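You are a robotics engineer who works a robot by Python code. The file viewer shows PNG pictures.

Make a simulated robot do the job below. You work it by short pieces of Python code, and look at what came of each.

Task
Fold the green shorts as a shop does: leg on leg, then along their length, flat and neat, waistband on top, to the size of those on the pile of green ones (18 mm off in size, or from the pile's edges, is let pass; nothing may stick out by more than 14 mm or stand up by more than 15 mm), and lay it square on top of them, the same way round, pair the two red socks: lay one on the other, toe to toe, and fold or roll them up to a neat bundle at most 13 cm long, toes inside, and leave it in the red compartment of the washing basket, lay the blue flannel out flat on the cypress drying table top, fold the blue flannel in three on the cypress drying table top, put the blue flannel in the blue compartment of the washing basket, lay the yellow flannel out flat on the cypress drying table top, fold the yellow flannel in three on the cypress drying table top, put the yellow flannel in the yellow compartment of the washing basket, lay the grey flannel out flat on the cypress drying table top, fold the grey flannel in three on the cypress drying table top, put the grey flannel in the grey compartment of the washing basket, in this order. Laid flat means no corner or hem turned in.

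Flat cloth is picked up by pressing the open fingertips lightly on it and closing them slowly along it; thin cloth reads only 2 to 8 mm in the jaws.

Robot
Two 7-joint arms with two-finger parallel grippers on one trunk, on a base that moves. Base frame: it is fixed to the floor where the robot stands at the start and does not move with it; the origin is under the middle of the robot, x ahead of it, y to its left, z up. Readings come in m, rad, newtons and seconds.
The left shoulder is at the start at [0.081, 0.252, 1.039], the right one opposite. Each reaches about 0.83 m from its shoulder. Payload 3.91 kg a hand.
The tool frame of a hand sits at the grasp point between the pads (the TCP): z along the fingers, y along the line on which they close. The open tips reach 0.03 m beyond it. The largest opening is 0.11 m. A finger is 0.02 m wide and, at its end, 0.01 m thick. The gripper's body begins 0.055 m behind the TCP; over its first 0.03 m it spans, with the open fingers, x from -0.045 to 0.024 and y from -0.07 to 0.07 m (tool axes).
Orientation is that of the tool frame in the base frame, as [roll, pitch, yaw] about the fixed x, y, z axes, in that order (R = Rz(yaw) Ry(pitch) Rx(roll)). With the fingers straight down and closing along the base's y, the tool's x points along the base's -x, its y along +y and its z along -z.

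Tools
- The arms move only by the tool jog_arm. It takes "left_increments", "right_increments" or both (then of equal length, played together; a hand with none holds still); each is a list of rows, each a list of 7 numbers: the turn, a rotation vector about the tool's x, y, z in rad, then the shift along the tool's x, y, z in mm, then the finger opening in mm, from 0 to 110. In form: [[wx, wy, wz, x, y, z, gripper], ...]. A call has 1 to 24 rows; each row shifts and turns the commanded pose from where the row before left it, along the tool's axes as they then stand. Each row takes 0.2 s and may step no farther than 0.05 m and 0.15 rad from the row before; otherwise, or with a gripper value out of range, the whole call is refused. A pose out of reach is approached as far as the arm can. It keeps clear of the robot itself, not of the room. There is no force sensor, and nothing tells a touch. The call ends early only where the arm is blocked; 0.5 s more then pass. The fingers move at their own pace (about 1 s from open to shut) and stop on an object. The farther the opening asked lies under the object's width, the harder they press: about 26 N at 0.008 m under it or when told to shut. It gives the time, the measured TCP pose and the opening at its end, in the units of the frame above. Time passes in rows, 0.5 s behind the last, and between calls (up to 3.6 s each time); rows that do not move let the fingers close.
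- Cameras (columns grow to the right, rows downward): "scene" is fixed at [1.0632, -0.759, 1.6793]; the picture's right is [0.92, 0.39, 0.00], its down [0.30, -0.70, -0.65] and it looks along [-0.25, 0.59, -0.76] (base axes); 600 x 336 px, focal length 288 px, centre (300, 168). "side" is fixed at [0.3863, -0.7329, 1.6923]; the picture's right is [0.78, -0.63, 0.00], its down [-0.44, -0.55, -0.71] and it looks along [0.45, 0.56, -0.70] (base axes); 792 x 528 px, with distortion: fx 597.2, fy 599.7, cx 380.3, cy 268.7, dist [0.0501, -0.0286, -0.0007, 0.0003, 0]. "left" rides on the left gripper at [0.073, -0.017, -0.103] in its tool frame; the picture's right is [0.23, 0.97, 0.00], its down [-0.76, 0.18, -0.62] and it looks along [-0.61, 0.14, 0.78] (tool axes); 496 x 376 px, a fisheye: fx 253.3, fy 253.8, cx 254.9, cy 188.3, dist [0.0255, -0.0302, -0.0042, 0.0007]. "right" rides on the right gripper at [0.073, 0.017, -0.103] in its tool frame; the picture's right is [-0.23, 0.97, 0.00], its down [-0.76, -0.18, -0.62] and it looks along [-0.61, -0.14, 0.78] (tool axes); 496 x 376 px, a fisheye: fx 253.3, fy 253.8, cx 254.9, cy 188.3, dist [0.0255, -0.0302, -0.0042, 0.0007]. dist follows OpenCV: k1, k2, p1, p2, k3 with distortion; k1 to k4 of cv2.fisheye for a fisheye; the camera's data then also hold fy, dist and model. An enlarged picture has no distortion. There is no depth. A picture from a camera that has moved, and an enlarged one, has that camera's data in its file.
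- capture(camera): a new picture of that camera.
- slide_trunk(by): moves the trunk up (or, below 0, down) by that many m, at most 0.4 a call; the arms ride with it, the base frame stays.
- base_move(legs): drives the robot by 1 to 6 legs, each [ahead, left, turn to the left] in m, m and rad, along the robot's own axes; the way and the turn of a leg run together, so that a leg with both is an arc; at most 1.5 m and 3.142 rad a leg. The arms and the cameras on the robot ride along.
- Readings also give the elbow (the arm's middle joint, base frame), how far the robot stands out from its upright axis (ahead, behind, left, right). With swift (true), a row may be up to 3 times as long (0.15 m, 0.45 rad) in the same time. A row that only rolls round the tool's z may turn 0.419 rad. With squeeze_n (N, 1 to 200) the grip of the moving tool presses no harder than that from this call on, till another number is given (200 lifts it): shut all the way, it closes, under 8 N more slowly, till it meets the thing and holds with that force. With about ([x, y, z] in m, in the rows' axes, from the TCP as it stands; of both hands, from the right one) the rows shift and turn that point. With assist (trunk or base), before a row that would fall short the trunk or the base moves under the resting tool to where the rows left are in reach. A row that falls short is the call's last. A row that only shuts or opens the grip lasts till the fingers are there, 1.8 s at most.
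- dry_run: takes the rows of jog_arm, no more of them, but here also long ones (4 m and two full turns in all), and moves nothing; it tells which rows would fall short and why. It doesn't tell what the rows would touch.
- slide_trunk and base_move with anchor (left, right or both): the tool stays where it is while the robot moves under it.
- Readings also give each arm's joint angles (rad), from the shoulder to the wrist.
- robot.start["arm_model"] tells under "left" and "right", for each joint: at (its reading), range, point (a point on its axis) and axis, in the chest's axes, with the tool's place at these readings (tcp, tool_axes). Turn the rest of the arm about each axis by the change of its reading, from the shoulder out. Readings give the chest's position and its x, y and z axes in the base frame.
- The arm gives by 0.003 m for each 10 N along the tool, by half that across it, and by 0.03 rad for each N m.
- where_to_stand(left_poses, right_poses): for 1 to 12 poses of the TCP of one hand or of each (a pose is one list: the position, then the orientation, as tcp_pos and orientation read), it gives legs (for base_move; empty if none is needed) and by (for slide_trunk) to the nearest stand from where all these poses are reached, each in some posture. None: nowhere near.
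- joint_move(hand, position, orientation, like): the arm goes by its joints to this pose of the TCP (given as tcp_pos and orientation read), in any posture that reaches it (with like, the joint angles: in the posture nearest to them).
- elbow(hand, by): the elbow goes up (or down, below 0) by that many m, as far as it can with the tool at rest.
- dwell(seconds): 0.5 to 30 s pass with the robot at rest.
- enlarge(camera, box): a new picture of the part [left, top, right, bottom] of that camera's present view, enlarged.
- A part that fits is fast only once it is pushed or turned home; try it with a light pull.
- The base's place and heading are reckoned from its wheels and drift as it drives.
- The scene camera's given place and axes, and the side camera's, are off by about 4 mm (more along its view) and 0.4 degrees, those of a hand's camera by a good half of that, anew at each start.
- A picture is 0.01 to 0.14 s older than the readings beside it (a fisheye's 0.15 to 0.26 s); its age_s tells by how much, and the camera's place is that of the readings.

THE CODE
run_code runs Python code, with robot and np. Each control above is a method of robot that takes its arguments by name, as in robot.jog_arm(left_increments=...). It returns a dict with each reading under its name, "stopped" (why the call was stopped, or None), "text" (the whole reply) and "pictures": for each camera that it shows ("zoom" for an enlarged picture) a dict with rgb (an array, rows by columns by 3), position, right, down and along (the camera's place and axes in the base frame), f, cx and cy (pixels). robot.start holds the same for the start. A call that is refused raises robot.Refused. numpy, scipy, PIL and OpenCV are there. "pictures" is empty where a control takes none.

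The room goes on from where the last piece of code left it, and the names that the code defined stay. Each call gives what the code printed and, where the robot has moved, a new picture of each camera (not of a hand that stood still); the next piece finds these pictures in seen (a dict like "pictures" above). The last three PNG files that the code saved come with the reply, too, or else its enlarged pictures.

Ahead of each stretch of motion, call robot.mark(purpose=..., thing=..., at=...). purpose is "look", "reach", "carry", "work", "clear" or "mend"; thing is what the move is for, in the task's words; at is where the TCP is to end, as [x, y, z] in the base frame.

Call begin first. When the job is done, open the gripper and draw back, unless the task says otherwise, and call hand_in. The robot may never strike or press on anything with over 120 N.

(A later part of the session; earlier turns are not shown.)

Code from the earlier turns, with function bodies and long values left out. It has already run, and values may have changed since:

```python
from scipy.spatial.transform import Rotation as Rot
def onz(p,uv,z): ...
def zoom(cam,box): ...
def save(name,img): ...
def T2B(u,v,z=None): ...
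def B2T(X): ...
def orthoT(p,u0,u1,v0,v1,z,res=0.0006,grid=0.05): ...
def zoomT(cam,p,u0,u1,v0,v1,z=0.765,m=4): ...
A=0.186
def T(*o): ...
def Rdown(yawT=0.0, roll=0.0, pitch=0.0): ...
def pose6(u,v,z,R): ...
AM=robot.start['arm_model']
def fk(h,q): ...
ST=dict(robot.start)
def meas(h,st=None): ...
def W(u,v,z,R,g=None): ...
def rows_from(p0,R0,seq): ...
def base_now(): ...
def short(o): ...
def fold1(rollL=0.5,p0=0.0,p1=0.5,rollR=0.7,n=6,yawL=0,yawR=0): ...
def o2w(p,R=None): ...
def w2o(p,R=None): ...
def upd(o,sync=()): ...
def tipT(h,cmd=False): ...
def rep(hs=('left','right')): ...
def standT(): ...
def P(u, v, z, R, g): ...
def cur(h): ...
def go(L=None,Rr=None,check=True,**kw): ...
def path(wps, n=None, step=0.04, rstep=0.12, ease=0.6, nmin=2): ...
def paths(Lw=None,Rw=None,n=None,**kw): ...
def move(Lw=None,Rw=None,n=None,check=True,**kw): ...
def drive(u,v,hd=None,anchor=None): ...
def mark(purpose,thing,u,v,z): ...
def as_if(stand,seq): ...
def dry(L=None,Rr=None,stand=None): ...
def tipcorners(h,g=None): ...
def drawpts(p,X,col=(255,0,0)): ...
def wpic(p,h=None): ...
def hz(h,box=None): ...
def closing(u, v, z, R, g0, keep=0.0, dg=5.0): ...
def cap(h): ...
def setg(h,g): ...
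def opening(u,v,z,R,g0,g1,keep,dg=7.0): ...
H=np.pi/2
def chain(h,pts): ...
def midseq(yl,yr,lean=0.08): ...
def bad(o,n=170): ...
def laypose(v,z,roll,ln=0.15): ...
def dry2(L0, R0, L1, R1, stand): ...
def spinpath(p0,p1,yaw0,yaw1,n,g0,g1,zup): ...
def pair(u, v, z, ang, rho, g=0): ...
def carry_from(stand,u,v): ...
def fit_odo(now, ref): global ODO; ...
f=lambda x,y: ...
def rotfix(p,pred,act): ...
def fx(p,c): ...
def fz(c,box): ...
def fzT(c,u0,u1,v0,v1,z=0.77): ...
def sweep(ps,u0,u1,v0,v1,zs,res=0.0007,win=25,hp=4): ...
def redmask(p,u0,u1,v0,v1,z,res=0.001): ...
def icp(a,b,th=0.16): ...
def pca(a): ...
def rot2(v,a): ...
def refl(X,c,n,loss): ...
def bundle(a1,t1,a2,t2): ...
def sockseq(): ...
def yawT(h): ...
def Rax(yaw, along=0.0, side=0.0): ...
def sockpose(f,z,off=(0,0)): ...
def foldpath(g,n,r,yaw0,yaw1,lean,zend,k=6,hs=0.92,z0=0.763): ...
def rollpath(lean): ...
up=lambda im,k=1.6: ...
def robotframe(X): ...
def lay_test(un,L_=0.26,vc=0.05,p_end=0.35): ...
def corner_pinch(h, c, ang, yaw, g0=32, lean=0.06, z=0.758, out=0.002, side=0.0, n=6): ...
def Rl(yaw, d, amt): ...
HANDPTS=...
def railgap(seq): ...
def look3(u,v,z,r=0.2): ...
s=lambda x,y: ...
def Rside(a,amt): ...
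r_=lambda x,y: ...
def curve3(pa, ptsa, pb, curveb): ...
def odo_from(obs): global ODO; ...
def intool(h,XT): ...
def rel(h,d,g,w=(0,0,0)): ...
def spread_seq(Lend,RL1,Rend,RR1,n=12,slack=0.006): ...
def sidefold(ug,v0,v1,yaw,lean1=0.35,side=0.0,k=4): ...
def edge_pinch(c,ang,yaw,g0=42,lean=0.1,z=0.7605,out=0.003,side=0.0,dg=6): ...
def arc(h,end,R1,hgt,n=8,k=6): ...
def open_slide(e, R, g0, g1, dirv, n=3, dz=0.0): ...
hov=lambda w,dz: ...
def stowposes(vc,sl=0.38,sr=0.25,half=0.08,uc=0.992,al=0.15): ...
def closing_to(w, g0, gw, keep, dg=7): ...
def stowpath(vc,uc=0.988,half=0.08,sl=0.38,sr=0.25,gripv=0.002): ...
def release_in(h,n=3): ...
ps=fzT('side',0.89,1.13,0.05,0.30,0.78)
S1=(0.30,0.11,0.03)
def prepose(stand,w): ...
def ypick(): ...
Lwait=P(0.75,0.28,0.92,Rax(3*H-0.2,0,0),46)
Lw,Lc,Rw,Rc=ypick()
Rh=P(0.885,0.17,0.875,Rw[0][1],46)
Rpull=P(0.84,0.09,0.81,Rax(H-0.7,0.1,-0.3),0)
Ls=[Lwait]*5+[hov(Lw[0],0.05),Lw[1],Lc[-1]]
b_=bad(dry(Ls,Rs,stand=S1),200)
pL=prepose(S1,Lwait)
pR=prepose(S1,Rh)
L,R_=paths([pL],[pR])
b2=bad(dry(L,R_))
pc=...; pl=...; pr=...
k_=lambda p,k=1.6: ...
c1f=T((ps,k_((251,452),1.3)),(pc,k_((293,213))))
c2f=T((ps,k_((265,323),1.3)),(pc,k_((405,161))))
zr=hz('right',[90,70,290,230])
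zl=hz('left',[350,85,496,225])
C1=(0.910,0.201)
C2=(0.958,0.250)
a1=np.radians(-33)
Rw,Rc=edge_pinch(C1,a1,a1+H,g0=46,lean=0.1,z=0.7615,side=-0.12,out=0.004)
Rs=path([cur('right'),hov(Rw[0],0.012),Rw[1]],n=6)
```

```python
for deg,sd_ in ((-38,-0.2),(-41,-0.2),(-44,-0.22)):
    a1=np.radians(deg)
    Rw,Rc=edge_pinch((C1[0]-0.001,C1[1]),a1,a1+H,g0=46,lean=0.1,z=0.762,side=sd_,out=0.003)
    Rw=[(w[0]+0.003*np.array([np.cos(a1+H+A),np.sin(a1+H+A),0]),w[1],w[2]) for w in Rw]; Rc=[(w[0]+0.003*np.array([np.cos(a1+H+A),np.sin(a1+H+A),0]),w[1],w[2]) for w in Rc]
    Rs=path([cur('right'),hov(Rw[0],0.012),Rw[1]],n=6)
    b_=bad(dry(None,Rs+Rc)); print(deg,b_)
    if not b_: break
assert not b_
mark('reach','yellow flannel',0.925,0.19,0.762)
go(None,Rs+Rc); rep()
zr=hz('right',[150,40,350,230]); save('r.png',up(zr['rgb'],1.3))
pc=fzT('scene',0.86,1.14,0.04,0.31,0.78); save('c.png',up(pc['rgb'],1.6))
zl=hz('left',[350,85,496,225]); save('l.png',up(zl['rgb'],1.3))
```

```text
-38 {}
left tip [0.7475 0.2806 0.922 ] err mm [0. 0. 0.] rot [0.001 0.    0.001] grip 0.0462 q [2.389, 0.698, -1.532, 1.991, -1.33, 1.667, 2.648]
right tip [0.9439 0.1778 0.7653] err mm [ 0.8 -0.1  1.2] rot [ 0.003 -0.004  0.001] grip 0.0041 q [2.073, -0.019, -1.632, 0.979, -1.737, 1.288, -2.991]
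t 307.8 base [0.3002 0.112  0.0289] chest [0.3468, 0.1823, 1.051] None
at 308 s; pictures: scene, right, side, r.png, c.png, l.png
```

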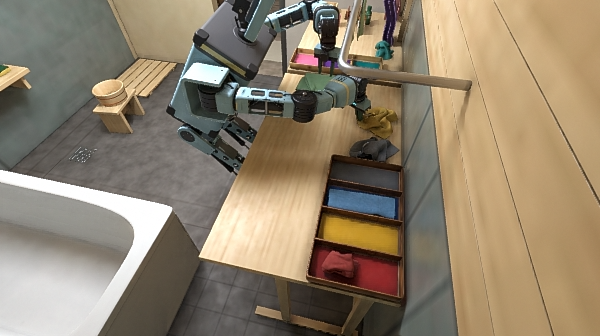

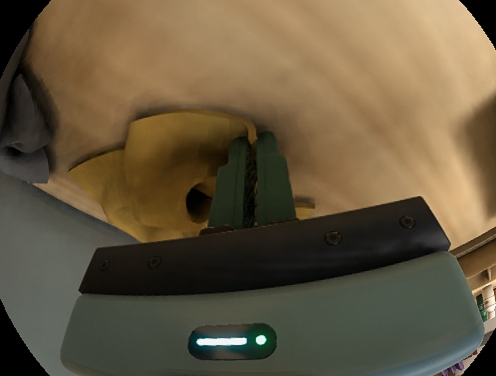

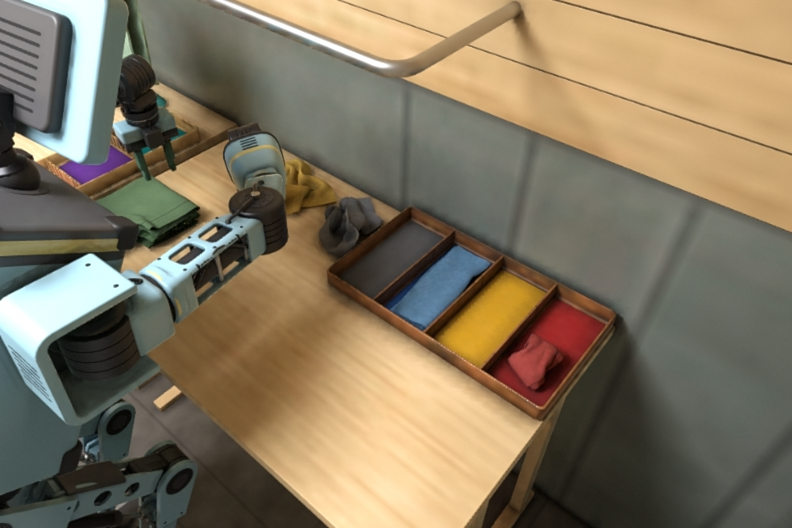

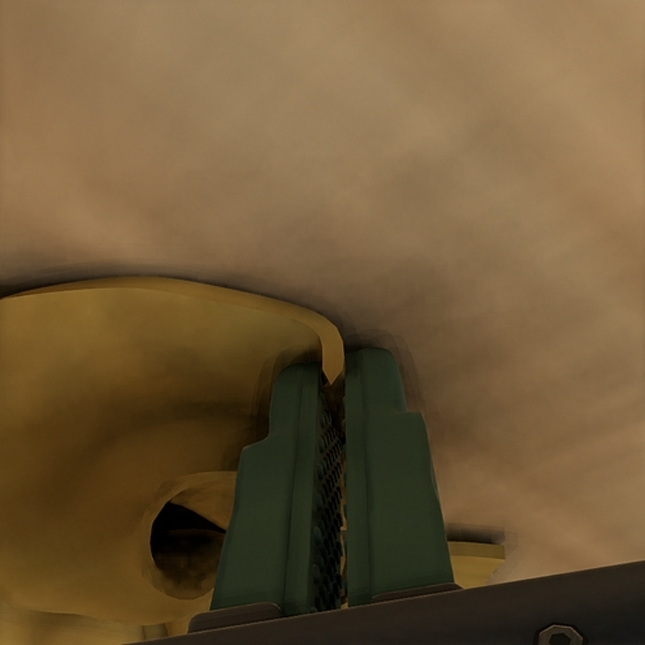

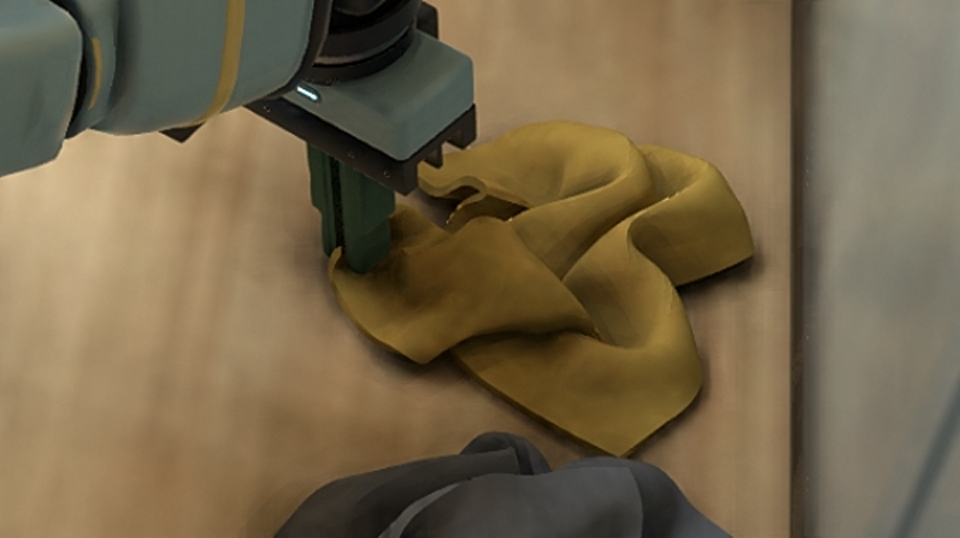

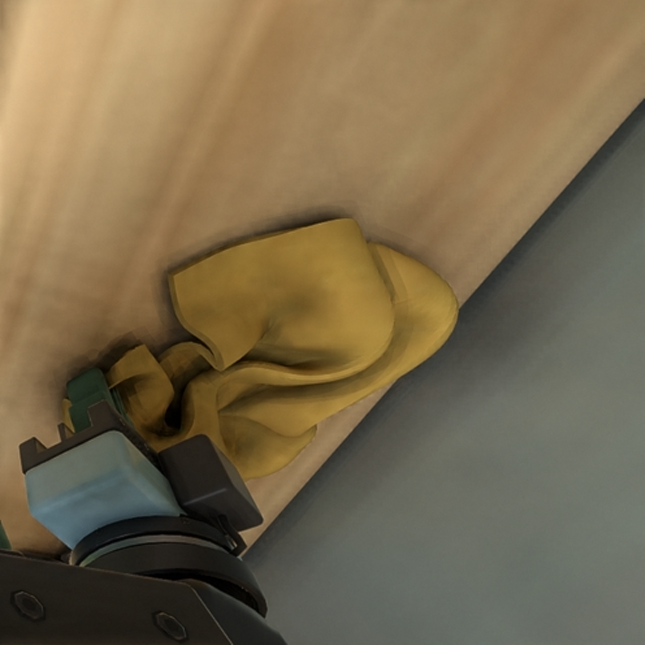

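```python
a2=np.radians(-8)
Lw,Lc=edge_pinch(C2,a2,a2+3*H,g0=46,lean=0.1,z=0.7605,side=0.0,out=0.003)
Rpull=P(0.885,0.095,0.795,Rax(H-0.85,0.0,-0.33),0)
L,R_=paths([P(0.86,0.255,0.875,Rax(3*H-0.2,-0.0,0.0),46),hov(Lw[0],0.05)],[P(0.935,0.165,0.785,cur('right')[1],0),Rpull],n=9)
print(bad(dry(L+Lw+[Lc[-1]],R_+[R_[-1]]*3)))
print([round(float(B2T(p+HANDPTS@R.T)[:,1].max()),3) for p,R,g in L])
mark('reach','yellow flannel',0.978,0.247,0.83)
go(L,R_); rep(); print(B2T(o2w(np.array(ST['left_elbow']),np.eye(3))[0]))
zl=hz('left',[150,20,400,240]); save('l.png',up(zl['rgb'],1.5))
pc=fzT('scene',0.86,1.14,0.04,0.31,0.78); save('c.png',up(pc['rgb'],1.6))
```

```text
{}
[0.382, 0.376, 0.37, 0.363, 0.358, 0.354, 0.353, 0.353, 0.353]
left tip [0.9787 0.2491 0.8306] err mm [ 0.6  2.1 -1.9] rot [-0.001  0.006 -0.   ] grip 0.0462 q [2.189, 0.227, -1.604, 0.941, -1.578, 1.487, 2.114]
right tip [0.8842 0.0937 0.7959] err mm [-0.6 -1.6  0.8] rot [ 0.003 -0.006  0.005] grip 0.0041 q [2.093, 0.417, -1.593, 1.637, -1.812, 1.241, -2.58]
t 310.0 base [0.3002 0.112  0.0289] chest [0.3469, 0.1822, 1.051] None
[0.7    0.4211 1.0502]
at 310 s; pictures: scene, right, left, side, l.png, c.png
```

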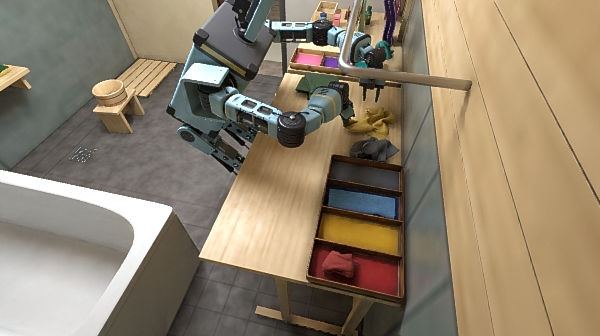

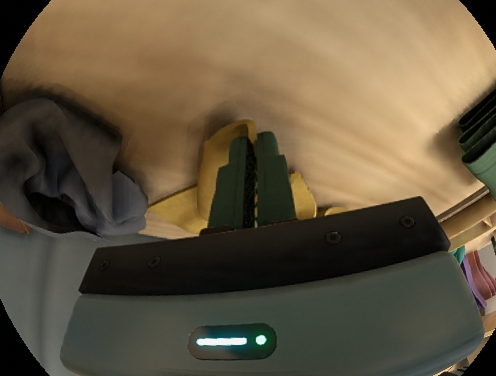

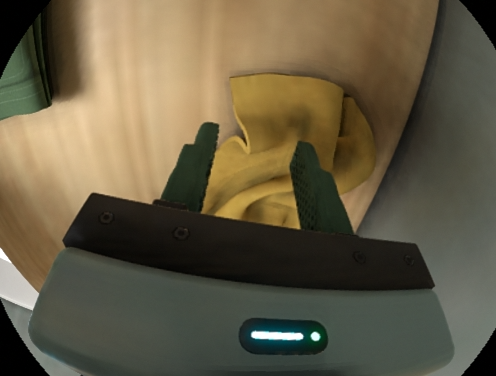

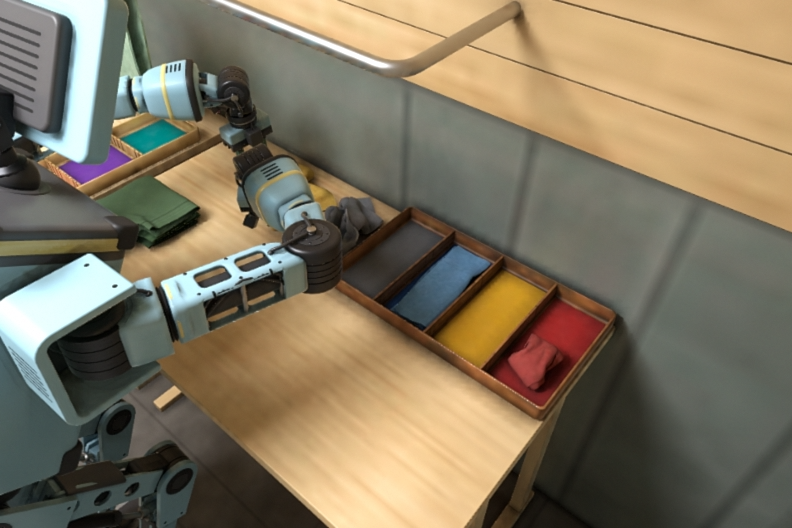

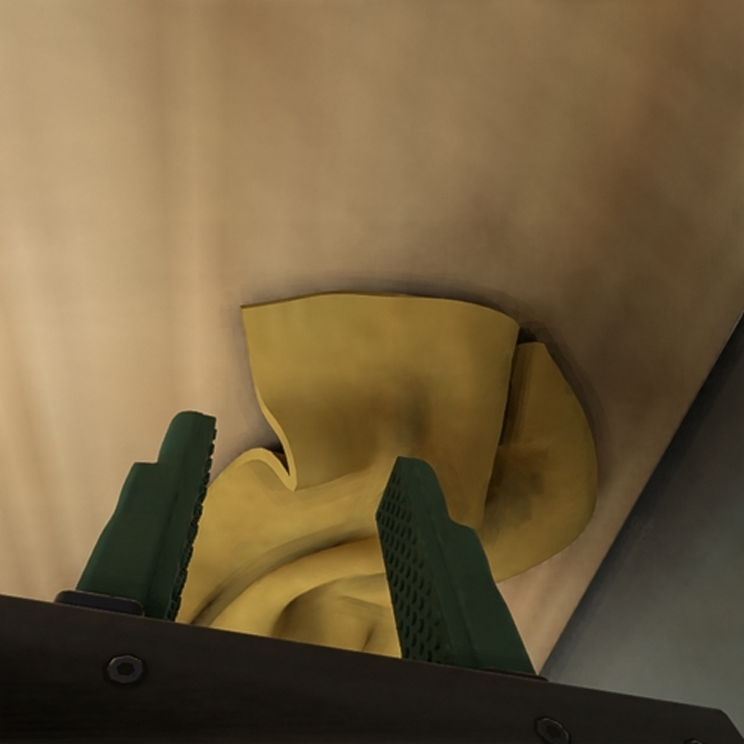

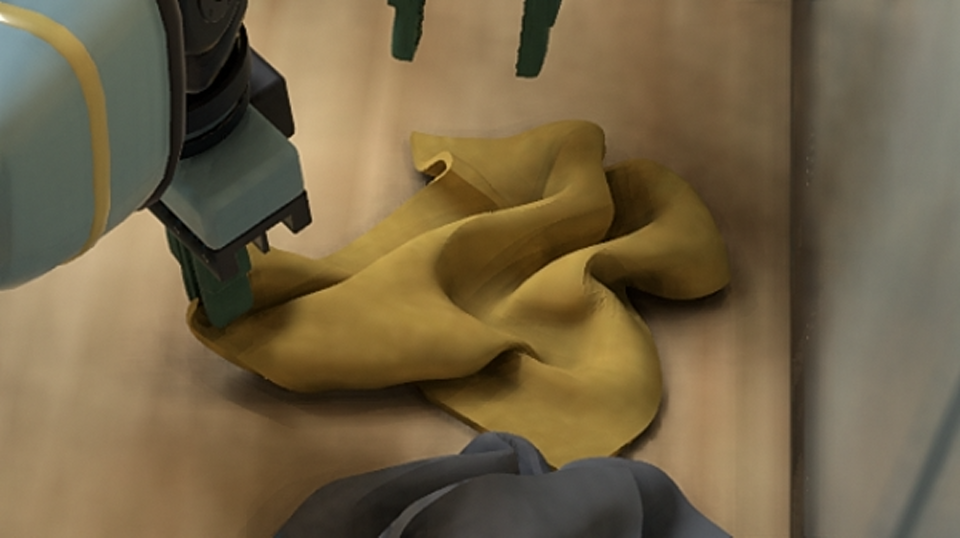

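```python
c2=T((zl,k_((243,306),1.5)),(pc,k_((412,133)))); print(c2)
c=B2T(onz(zl,k_((243,306),1.5),0.766)); e1=B2T(onz(zl,k_((345,293),1.5),0.766)); e2=B2T(onz(zl,k_((256,385),1.5),0.768))
print(c,np.degrees(np.arctan2(*(e1-c)[1::-1])),np.degrees(np.arctan2(*(e2-c)[1::-1])))
print(T((zl,k_((292,485),1.5)),(pc,k_((445,155)))))
save('l.png',orthoT(zl,0.92,1.12,0.15,0.33,0.766,res=0.0004))
```

```text
(array([0.9613, 0.2723, 0.7675]), [0.0038, 0.0038])
[0.9651 0.2718 0.766 ] 10.51362787557945 -78.36385652692788
(array([0.9775, 0.2232, 0.795 ]), [0.0051, 0.0051])
at 310 s; pictures: l.png
```

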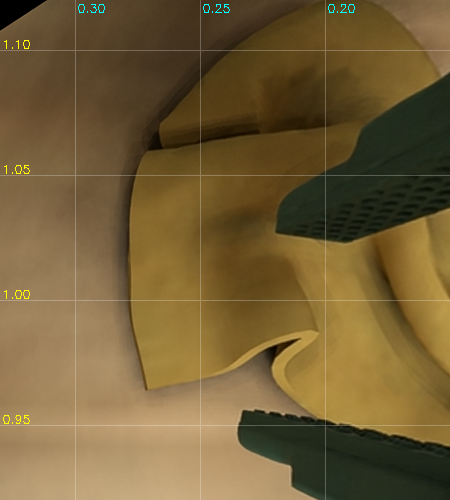

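```python
C2=(0.9635,0.272); a2=np.radians(-32)
Lw,Lc=edge_pinch(C2,a2,a2+3*H,g0=46,lean=0.1,z=0.7605,side=0.0,out=0.003)
Ls=path([cur('left'),Lw[0],Lw[1]],n=5)
b_=bad(dry(Ls+Lc,None)); print(b_); assert not b_
mark('reach','yellow flannel',0.98,0.26,0.7605)
go(Ls+Lc,None); rep(); print(B2T(o2w(np.array(ST['left_elbow']),np.eye(3))[0]))
zl=hz('left',[170,50,340,220]); save('l.png',zl['rgb'])
pc=fzT('scene',0.86,1.14,0.04,0.31,0.78); save('c.png',up(pc['rgb'],1.6))
```

```text
{}
left tip [0.9987 0.2512 0.7635] err mm [0.2 1.  0.9] rot [-0.001 -0.003  0.001] grip 0.0045 q [2.072, 0.152, -1.602, 0.73, -1.59, 1.377, 1.56]
right tip [0.8847 0.0936 0.7955] err mm [-0.1 -1.5  0.4] rot [ 0.003 -0.006  0.005] grip 0.0041 q [2.093, 0.415, -1.593, 1.634, -1.812, 1.241, -2.581]
t 313.6 base [0.3002 0.112  0.0289] chest [0.3466, 0.1822, 1.051] None
[0.7014 0.3971 1.0136]
at 314 s; pictures: scene, left, side, l.png, c.png
```

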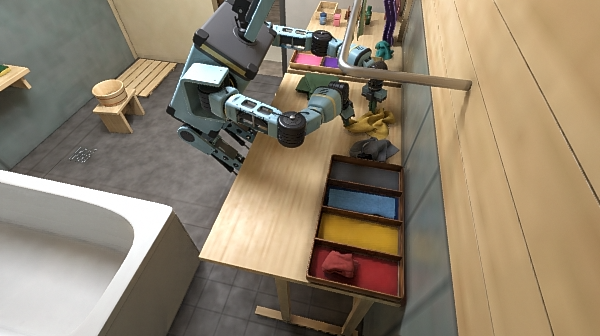

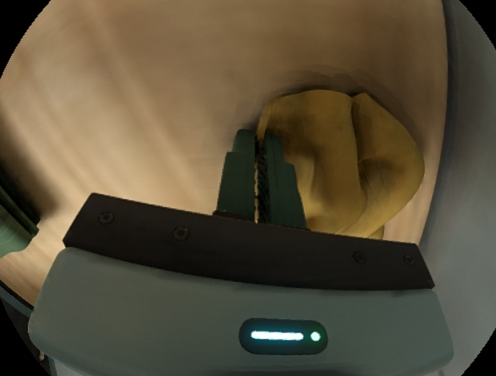

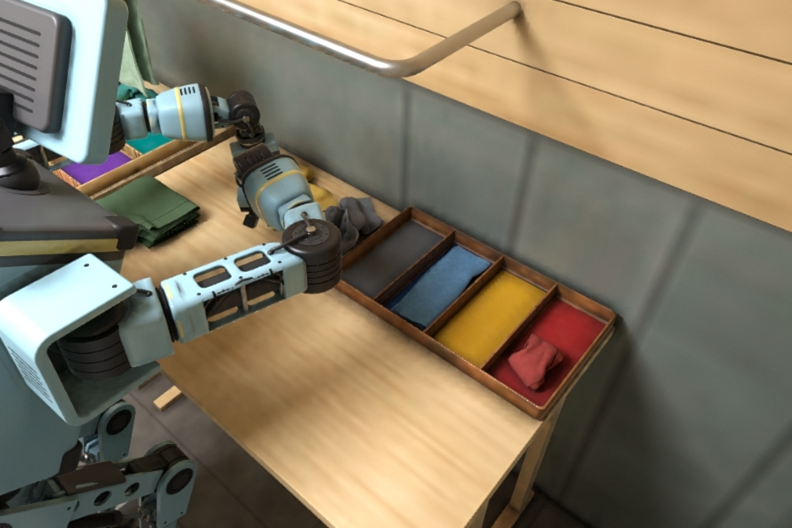

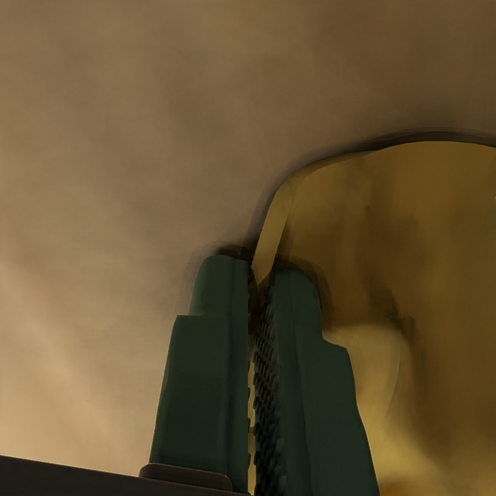

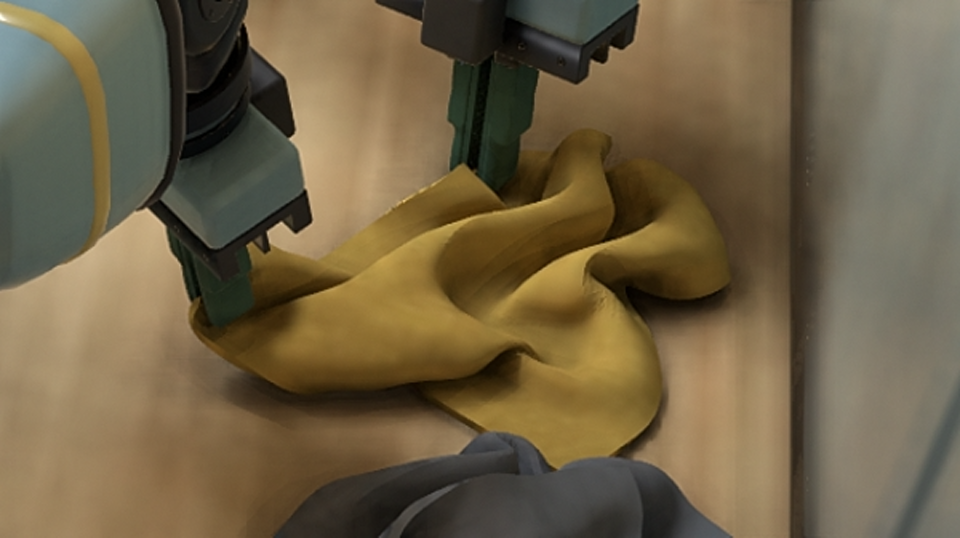

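```python
vcy=0.058
RLs=Rl(3*H+0.05,1.35,0.6); RRs=Rl(H-0.65,-1.35,0.55)
Lw=[P(0.965,0.235,0.82,Rl(3*H-0.45,2.6,0.15),0),P(0.80,0.195,0.90,Rl(3*H-0.2,1.9,0.3),0),P(0.665,vcy+0.102,1.045,RLs,0)]
Rw=[P(0.868,0.065,0.83,Rl(H-0.85,-2.1,0.35),0),P(0.765,0.0,0.90,Rl(H-0.75,-1.8,0.4),0),P(0.665,vcy-0.102,1.045,RRs,0)]
L,R_=paths(Lw,Rw,n=15)
dist=lambda L,R_:[round(float(np.linalg.norm((a[0]+0.03*a[1][:,2])-(b[0]+0.03*b[1][:,2]))),3) for a,b in zip(L,R_)]
print(dist(L,R_)); print(railgap(L),railgap(R_),max(B2T(p+HANDPTS@R.T)[:,1].max() for p,R,g in L if B2T(p)[0]>0.75))
L2=[P(0.585,vcy+0.105,0.985,Rl(3*H+0.1,1.1,0.6),0),P(0.70,vcy+0.107,0.87,Rl(3*H+0.3,0.9,0.5),0),P(0.83,vcy+0.108,0.772,Rl(3*H+0.55,0.7,0.42),0)]
R2=[P(0.585,vcy-0.105,0.985,Rl(H-0.65,-1.1,0.55),0),P(0.70,vcy-0.107,0.87,Rl(H-0.7,-0.9,0.48),0),P(0.83,vcy-0.108,0.772,Rl(H-0.75,-0.75,0.42),0)]
print(bad(dry(L+L2,R_+R2),250))
```

```text
[0.196, 0.198, 0.2, 0.202, 0.205, 0.206, 0.207, 0.207, 0.207, 0.207, 0.207, 0.206, 0.205, 0.205, 0.204]
0.097 0.092 0.3593712438257231
{'right': 'row 18 (row 18: joint 7 at its end (1 is at the shoulder); short by 0.041 m and 0.035 rad; another posture of the arm reaches the last pose; with assist the robot looks for a place from which the rows are in reach)'}
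at 314 s; pictures: scene, side
```

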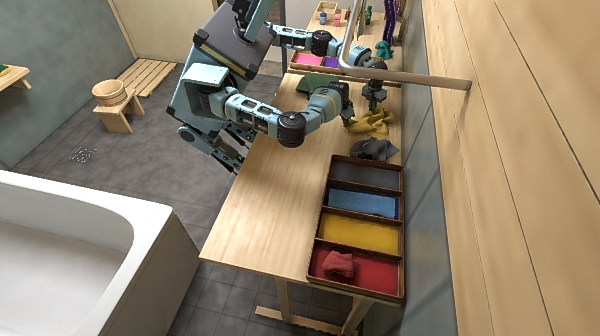

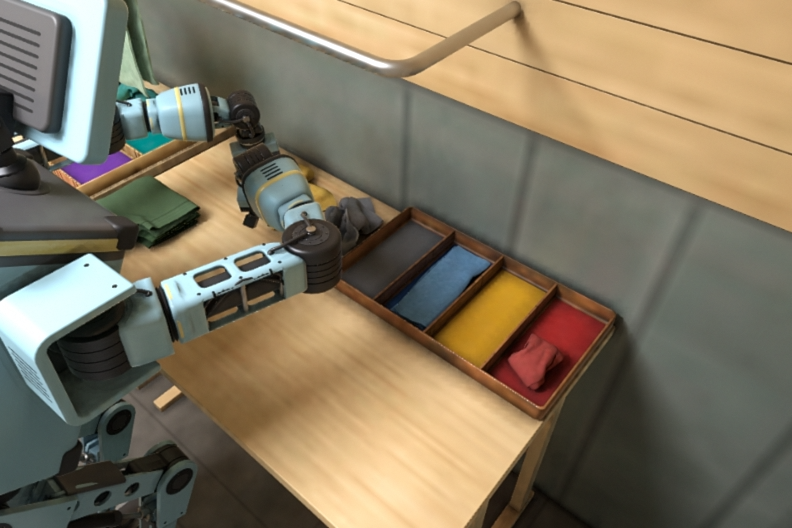

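```python
mark('work','yellow flannel',0.665,vcy+0.102,1.045)
go(L,R_); rep()
ps=fzT('side',0.58,0.8,-0.12,0.24,0.93); save('s.png',ps['rgb'])
pc=fzT('scene',0.5,0.85,-0.15,0.28,0.93); save('c.png',up(pc['rgb'],1.4))
```

```text
left tip [0.6652 0.1598 1.0432] err mm [ 0.3 -0.2 -1.8] rot [ 0.002  0.    -0.001] grip 0.0044 q [2.524, 0.709, -1.384, 2.063, -0.883, 1.248, 3.009]
right tip [ 0.6656 -0.0431  1.0462] err mm [0.3 1.1 1.2] rot [-0.003 -0.002  0.002] grip 0.0037 q [2.372, 1.051, -1.15, 2.149, -0.846, 1.52, -2.754]
t 317.1 base [0.3002 0.112  0.0289] chest [0.3467, 0.1827, 1.0522] None
at 318 s; pictures: scene, right, left, side, s.png, c.png
```

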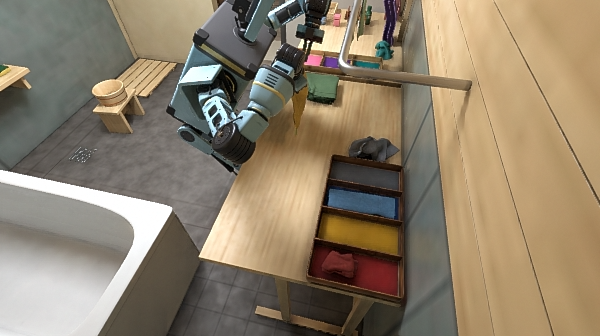

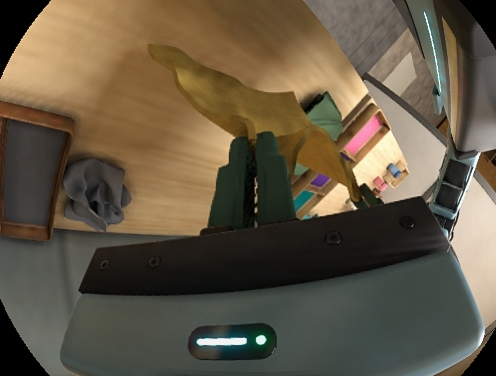

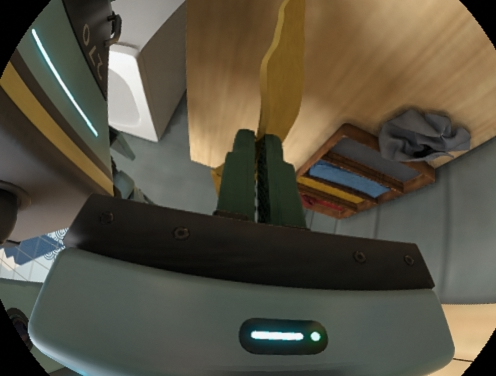

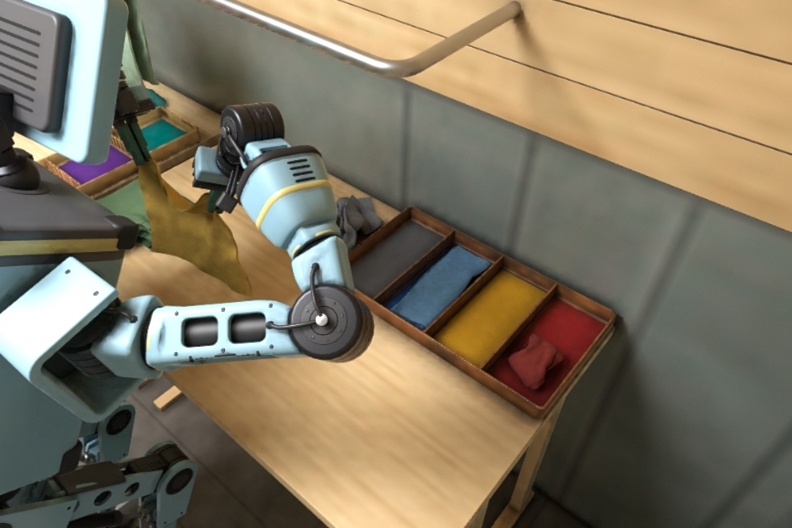

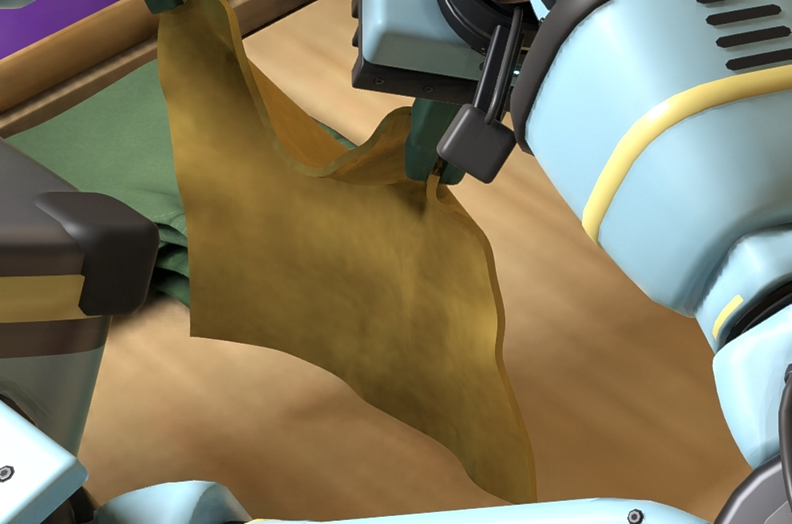

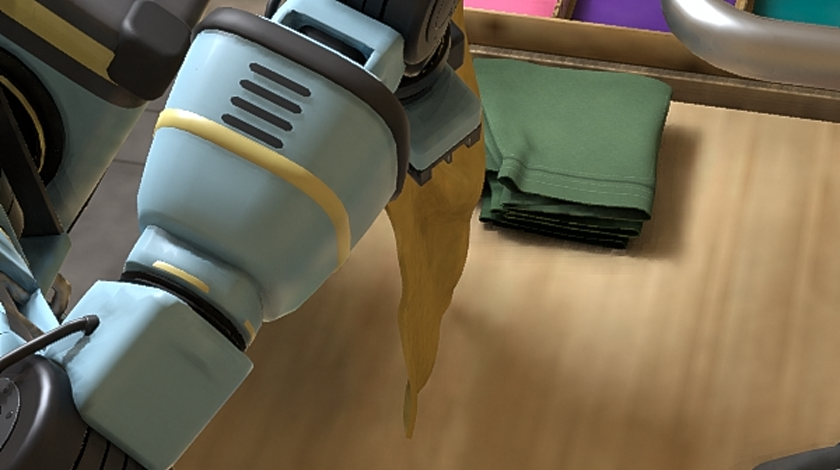

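```python
pr=cap('right'); pl=cap('left'); sfull=fz('side',[100,130,300,310])
LRc=T((pc,k_((410,438),1.4)),(pr,(148,45))); print('lower right',LRc)
LLc=T((ps,(191,336)),(pr,(294,92))); print('lower left',LLc)
print(np.linalg.norm(LRc[0]-LLc[0]),np.linalg.norm(LRc[0]-tipT('right')),np.linalg.norm(LLc[0]-tipT('left')))
zr=hz('right',[130,20,390,230]); save('r.png',up(zr['rgb'],1.6)); save('s.png',sfull['rgb'])
```

```text
lower right (array([ 0.6811, -0.0693,  0.8281]), [0.0018, 0.0018])
lower left (array([0.6335, 0.2266, 0.7932]), [0.0015, 0.0015])
0.3016915761989615 0.22016135631792527 0.26072360304016606
at 321 s; pictures: r.png, s.png
```

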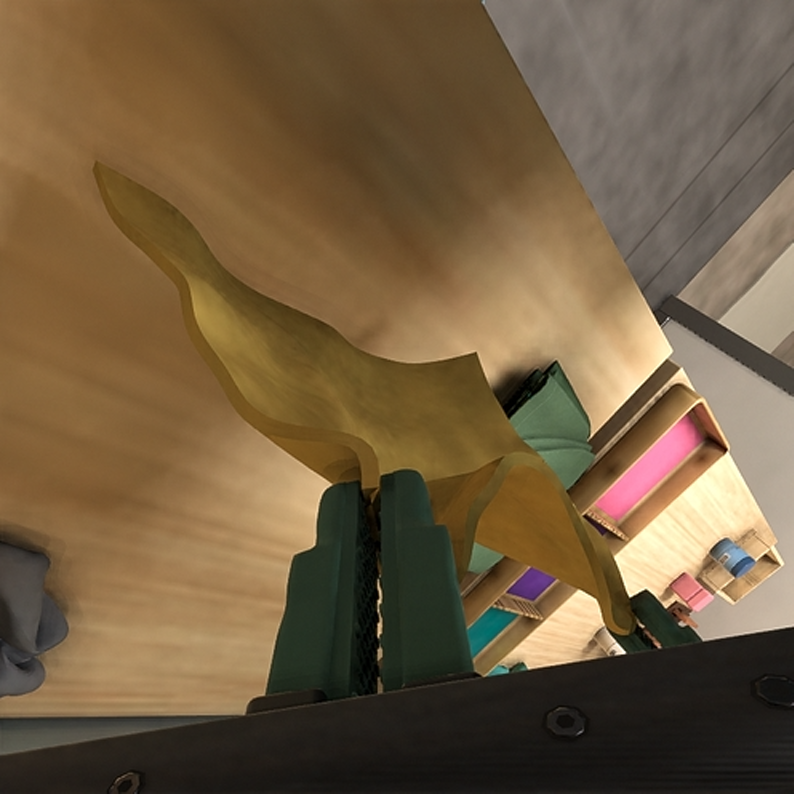

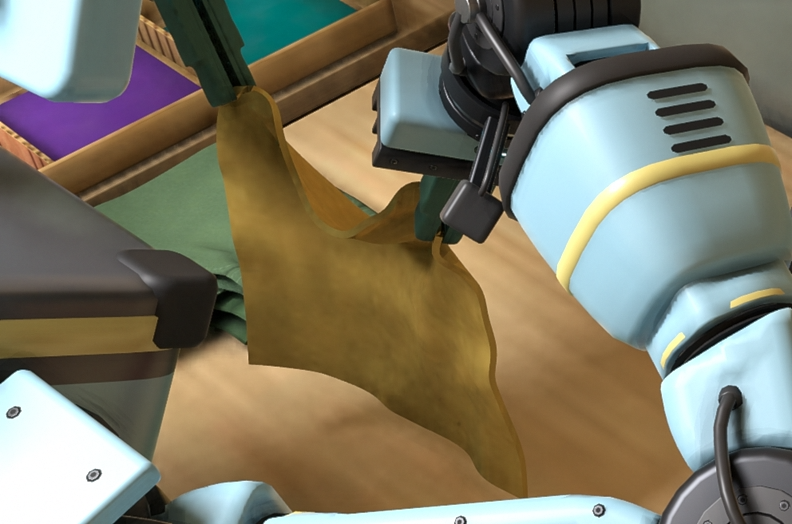

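```python
def clear_boxes(seq):
    boxes={'pile':(0.585,0.812,0.262,0.46,0.825),'basket':(0.845,1.137,-0.632,-0.107,0.80)}
    out={}
    for k,(u0,u1,v0,v1,zt) in boxes.items():
        m=9
        for p,R,g in seq:
            tips=np.array([[sx*0.01,sy*(g/2000+t),zz] for sx in(-1,1) for sy in(-1,1) for t,zz in((0.01,0.03),(0.016,0.008),(0.02,-0.03))])
            X=B2T(p+np.vstack([HANDPTS,tips])@R.T)
            d=np.c_[np.maximum(0,np.maximum(u0-X[:,0],X[:,0]-u1)),np.maximum(0,np.maximum(v0-X[:,1],X[:,1]-v1)),np.maximum(0,X[:,2]-zt)]
            m=min(m,np.linalg.norm(d,axis=1).min())
        out[k]=round(float(m),3)
    return out
vcy=0.063; hw=0.109
RLe=Rl(3*H+0.45,0.45,0.33); RRe=Rl(H-0.95,-0.7,0.38)
Le=(0.82,vcy+hw,0.772); Re=(0.82,vcy-hw,0.772)
Lw=[P(0.585,vcy+hw-0.002,0.99,Rl(3*H+0.0,1.1,0.58),0),P(0.615,vcy+hw,0.945,Rl(3*H+0.08,1.0,0.55),0),P(0.72,vcy+hw,0.85,Rl(3*H+0.28,0.7,0.42),0),P(*Le,RLe,0)]
Rw=[P(0.585,vcy-hw+0.002,0.99,Rl(H-0.65,-1.1,0.55),0),P(0.615,vcy-hw,0.945,Rl(H-0.7,-1.0,0.52),0),P(0.72,vcy-hw,0.85,Rl(H-0.82,-0.85,0.45),0),P(*Re,RRe,0)]
L,R_=paths(Lw,Rw,n=17)
dL=np.array([np.cos(0.45),np.sin(0.45)]); dR=np.array([np.cos(-0.95),np.sin(-0.95)])
Lo=open_slide(Le,RLe,5,38,dL,n=3,dz=0.002); Ro=open_slide(Re,RRe,5,38,dR,n=3,dz=0.002)
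print(dist(L,R_)); print(clear_boxes(L+Lo),clear_boxes(R_+Ro)); b_=bad(dry(L+Lo,R_+Ro),250); print(b_)
```

```text
[0.206, 0.208, 0.21, 0.213, 0.214, 0.217, 0.218, 0.219, 0.219, 0.218, 0.218, 0.218, 0.218, 0.218, 0.218, 0.218, 0.218]
{'pile': 0.055, 'basket': 0.233} {'pile': 0.252, 'basket': 0.01}
{}
at 321 s; pictures: scene, side
```

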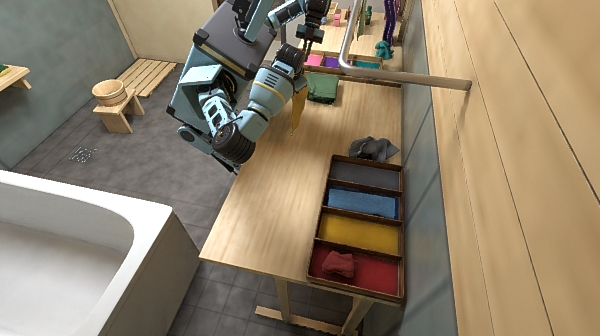

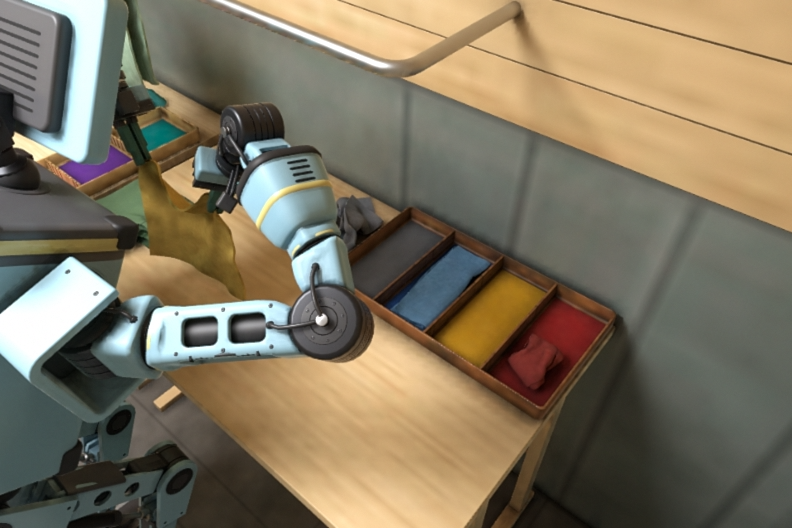

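```python
mark('work','yellow flannel',*Le)
go(L,R_); rep()
ps=fzT('side',0.56,0.88,-0.1,0.23,0.77); save('s.png',ps['rgb'])
pc=fzT('scene',0.56,0.88,-0.1,0.23,0.77); save('c.png',up(pc['rgb'],1.4))
```

```text
left tip [0.8198 0.1717 0.7716] err mm [-0.  -0.3 -0.4] rot [-0.002  0.001  0.   ] grip 0.0043 q [2.286, 0.248, -1.974, 1.321, -1.005, 1.312, 2.897]
right tip [ 0.8193 -0.0454  0.7724] err mm [-0.8  0.4  0.3] rot [ 0.005 -0.001  0.007] grip 0.0037 q [1.997, 0.689, -1.525, 1.55, -1.311, 1.506, -2.901]
t 324.6 base [0.3002 0.112  0.0289] chest [0.3464, 0.1827, 1.052] None
at 325 s; pictures: scene, right, left, side, s.png, c.png
```

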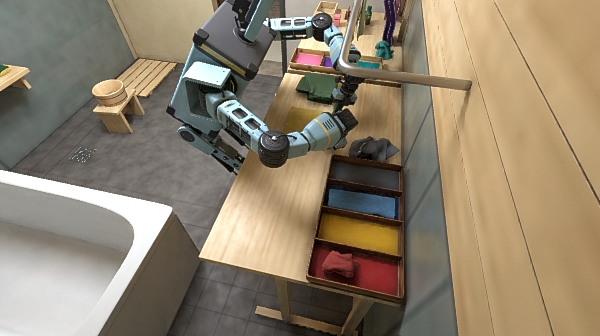

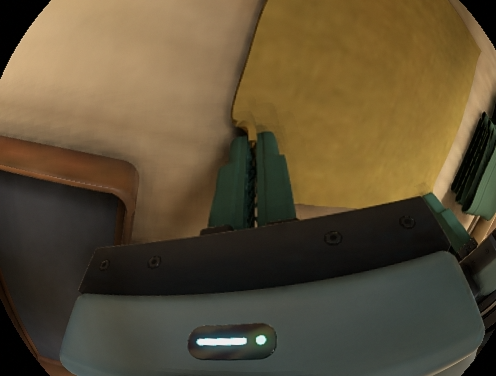

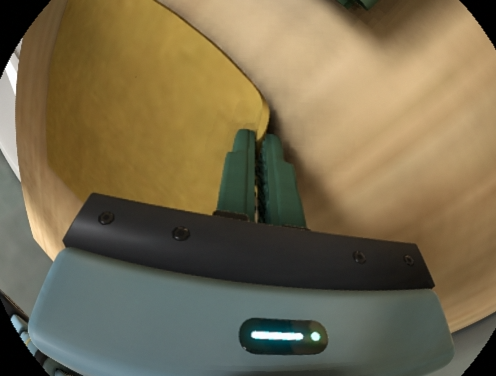

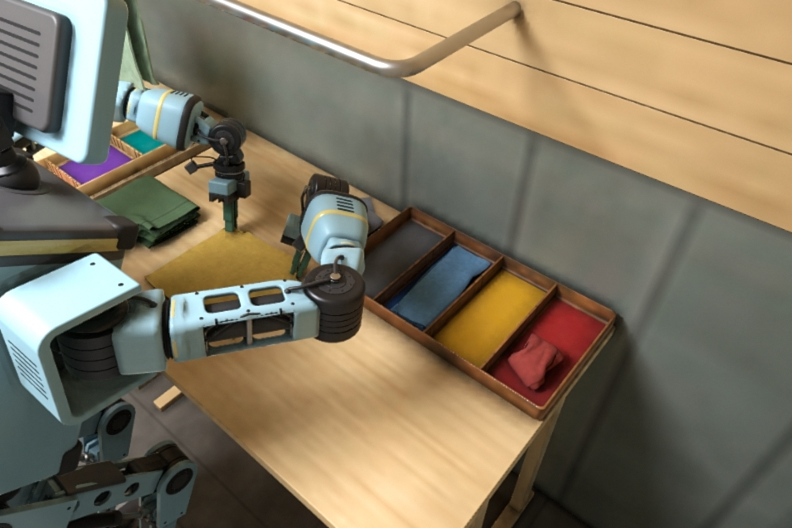

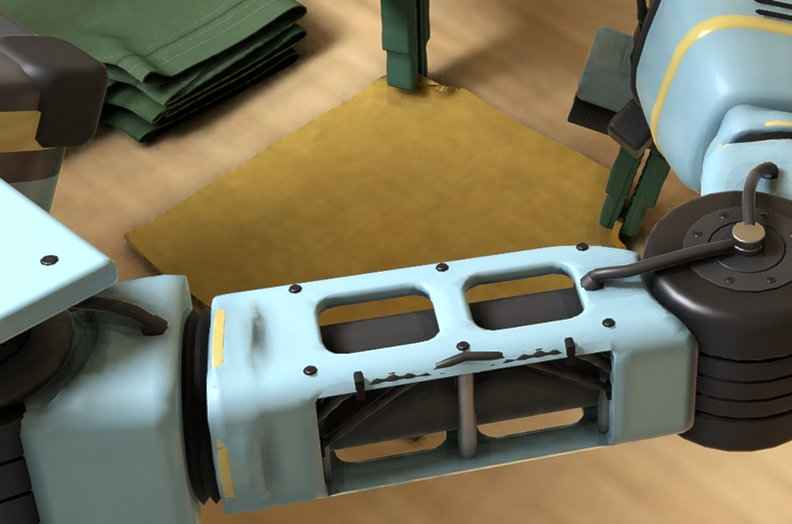

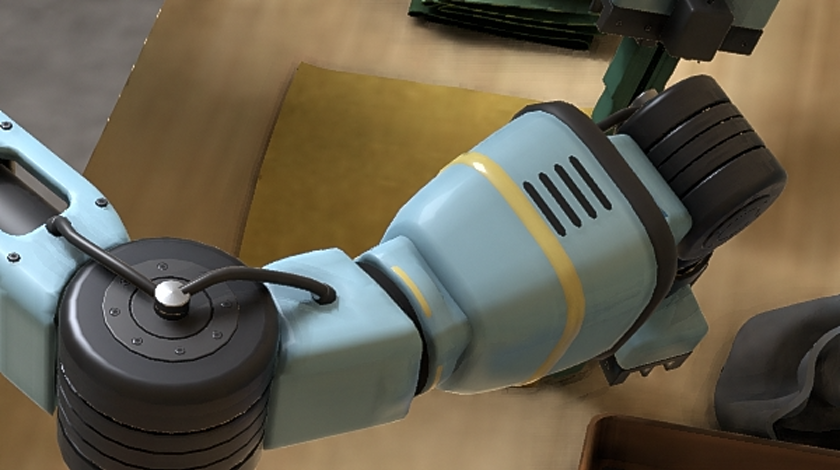

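```python
print({k:(v if k!='joints' else None) for k,v in AM['left'].items()} if isinstance(AM['left'],dict) else AM['left'])
J=AM['left']['joints'] if isinstance(AM['left'],dict) and 'joints' in AM['left'] else None
print(J)
```

```text
{'at': [2.75361, 0.89972, -1.57429, 1.60308, -1.15768, 2.00992, -2.34415], 'range': [[-1.15192, 2.96706], [-0.40143, 2.56563], [-2.56563, 2.56563], [0.03491, 2.51327], [-2.86234, 2.86234], [-2.00713, 2.00713], [-3.00197, 3.00197]], 'point': [[0.02, 0.182, 0.0], [0.02, 0.252, 0.0], [0.0435, 0.3302, 0.0575], [0.1073, 0.494, 0.2133], [0.1433, 0.4532, 0.3005], [0.2042, 0.3181, 0.4477], [0.2347, 0.3181, 0.4019]], 'axis': [[0.0, -1.0, 0.0], [-0.9257, 0.0, 0.3783], [-0.2353, -0.7831, -0.5757], [0.9247, 0.0021, -0.3808], [-0.2917, 0.6469, -0.7046], [0.5955, 0.6993, 0.3955], [-0.5535, 0.0003, 0.8328]], 'slides': [False, False, False, False, False, False, False], 'tcp': [0.3094, 0.3181, 0.2895], 'tool_axes': [[-0.8328, -0.0011, -0.5535], [-0.0007, 1.0, -0.0009], [0.5535, -0.0003, -0.8328]]}
None
at 325 s; pictures: none, as the robot has not moved
```

```python
def armpts(h,q):
    m=AM[h]; pts=np.array(m['point']+[m['tcp']],float); ax=np.array(m['axis'],float)
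    for i in range(7):
        Rq=Rot.from_rotvec(ax[i]/np.linalg.norm(ax[i])*(q[i]-m['at'][i])).as_matrix()
        pts[i+1:]=(pts[i+1:]-pts[i])@Rq.T+pts[i]; ax[i+1:]=ax[i+1:]@Rq.T
    return pts
def arm_at(h,q,stand):
    c=np.array(ST['chest position']); C=np.array(ST['chest axes']); b=base_now()
    X=c+armpts(h,q)@C; X=(X-np.array([b[0],b[1],0]))@Rot.from_euler('z',-b[2]).as_matrix().T
    return X@Rot.from_euler('z',stand[2]).as_matrix().T+np.array([stand[0],stand[1],0])
print(arm_at('left',ST['left_joint angles'],standT()).round(3), B2T(o2w(np.array(ST['left_elbow']),np.eye(3))[0]))
for q in ([2.236,0.881,-1.606,1.906,-1.497,1.431,1.452],[2.112,0.798,-1.684,1.847,-1.637,1.34,1.506],[2.049,0.763,-1.573,1.833,-1.656,1.117,1.543]):
    print(arm_at('left',q,(0.269,0.1785,-0.479))[[1,3,4,5,7]].round(3).tolist())
```

```text
[[0.373 0.295 1.041]
 [0.37  0.365 1.041]
 [0.465 0.393 1.054]
 [0.696 0.431 1.072]
 [0.774 0.368 1.047]
 [0.885 0.204 0.981]
 [0.869 0.196 0.929]
 [0.829 0.177 0.801]] [0.6959 0.4311 1.071 ]
[[0.453, 0.366, 1.041], [0.77, 0.47, 1.059], [0.807, 0.374, 1.061], [0.822, 0.166, 1.063], [0.821, 0.138, 0.875]]
[[0.453, 0.366, 1.041], [0.778, 0.443, 1.026], [0.812, 0.348, 1.012], [0.82, 0.141, 0.984], [0.821, 0.122, 0.795]]
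[[0.453, 0.366, 1.041], [0.78, 0.432, 1.013], [0.812, 0.335, 1.005], [0.817, 0.127, 0.994], [0.817, 0.052, 0.819]]
at 325 s; pictures: none, as the robot has not moved
```

```python
sd=fz('side',[90,0,240,100]); sc=fz('scene',[320,0,409,50])
save('a.png',sd['rgb']); save('c.png',up(sc['rgb'],1.5))
p0=robot.start['pictures']; now_=robot.capture(camera='side')['pictures']['side']['rgb']
save('b.png',up(np.hstack([p0['side']['rgb'][0:130,40:200],now_[0:130,40:200]]),3))
```

```text
at 325 s; pictures: a.png, c.png, b.png
```

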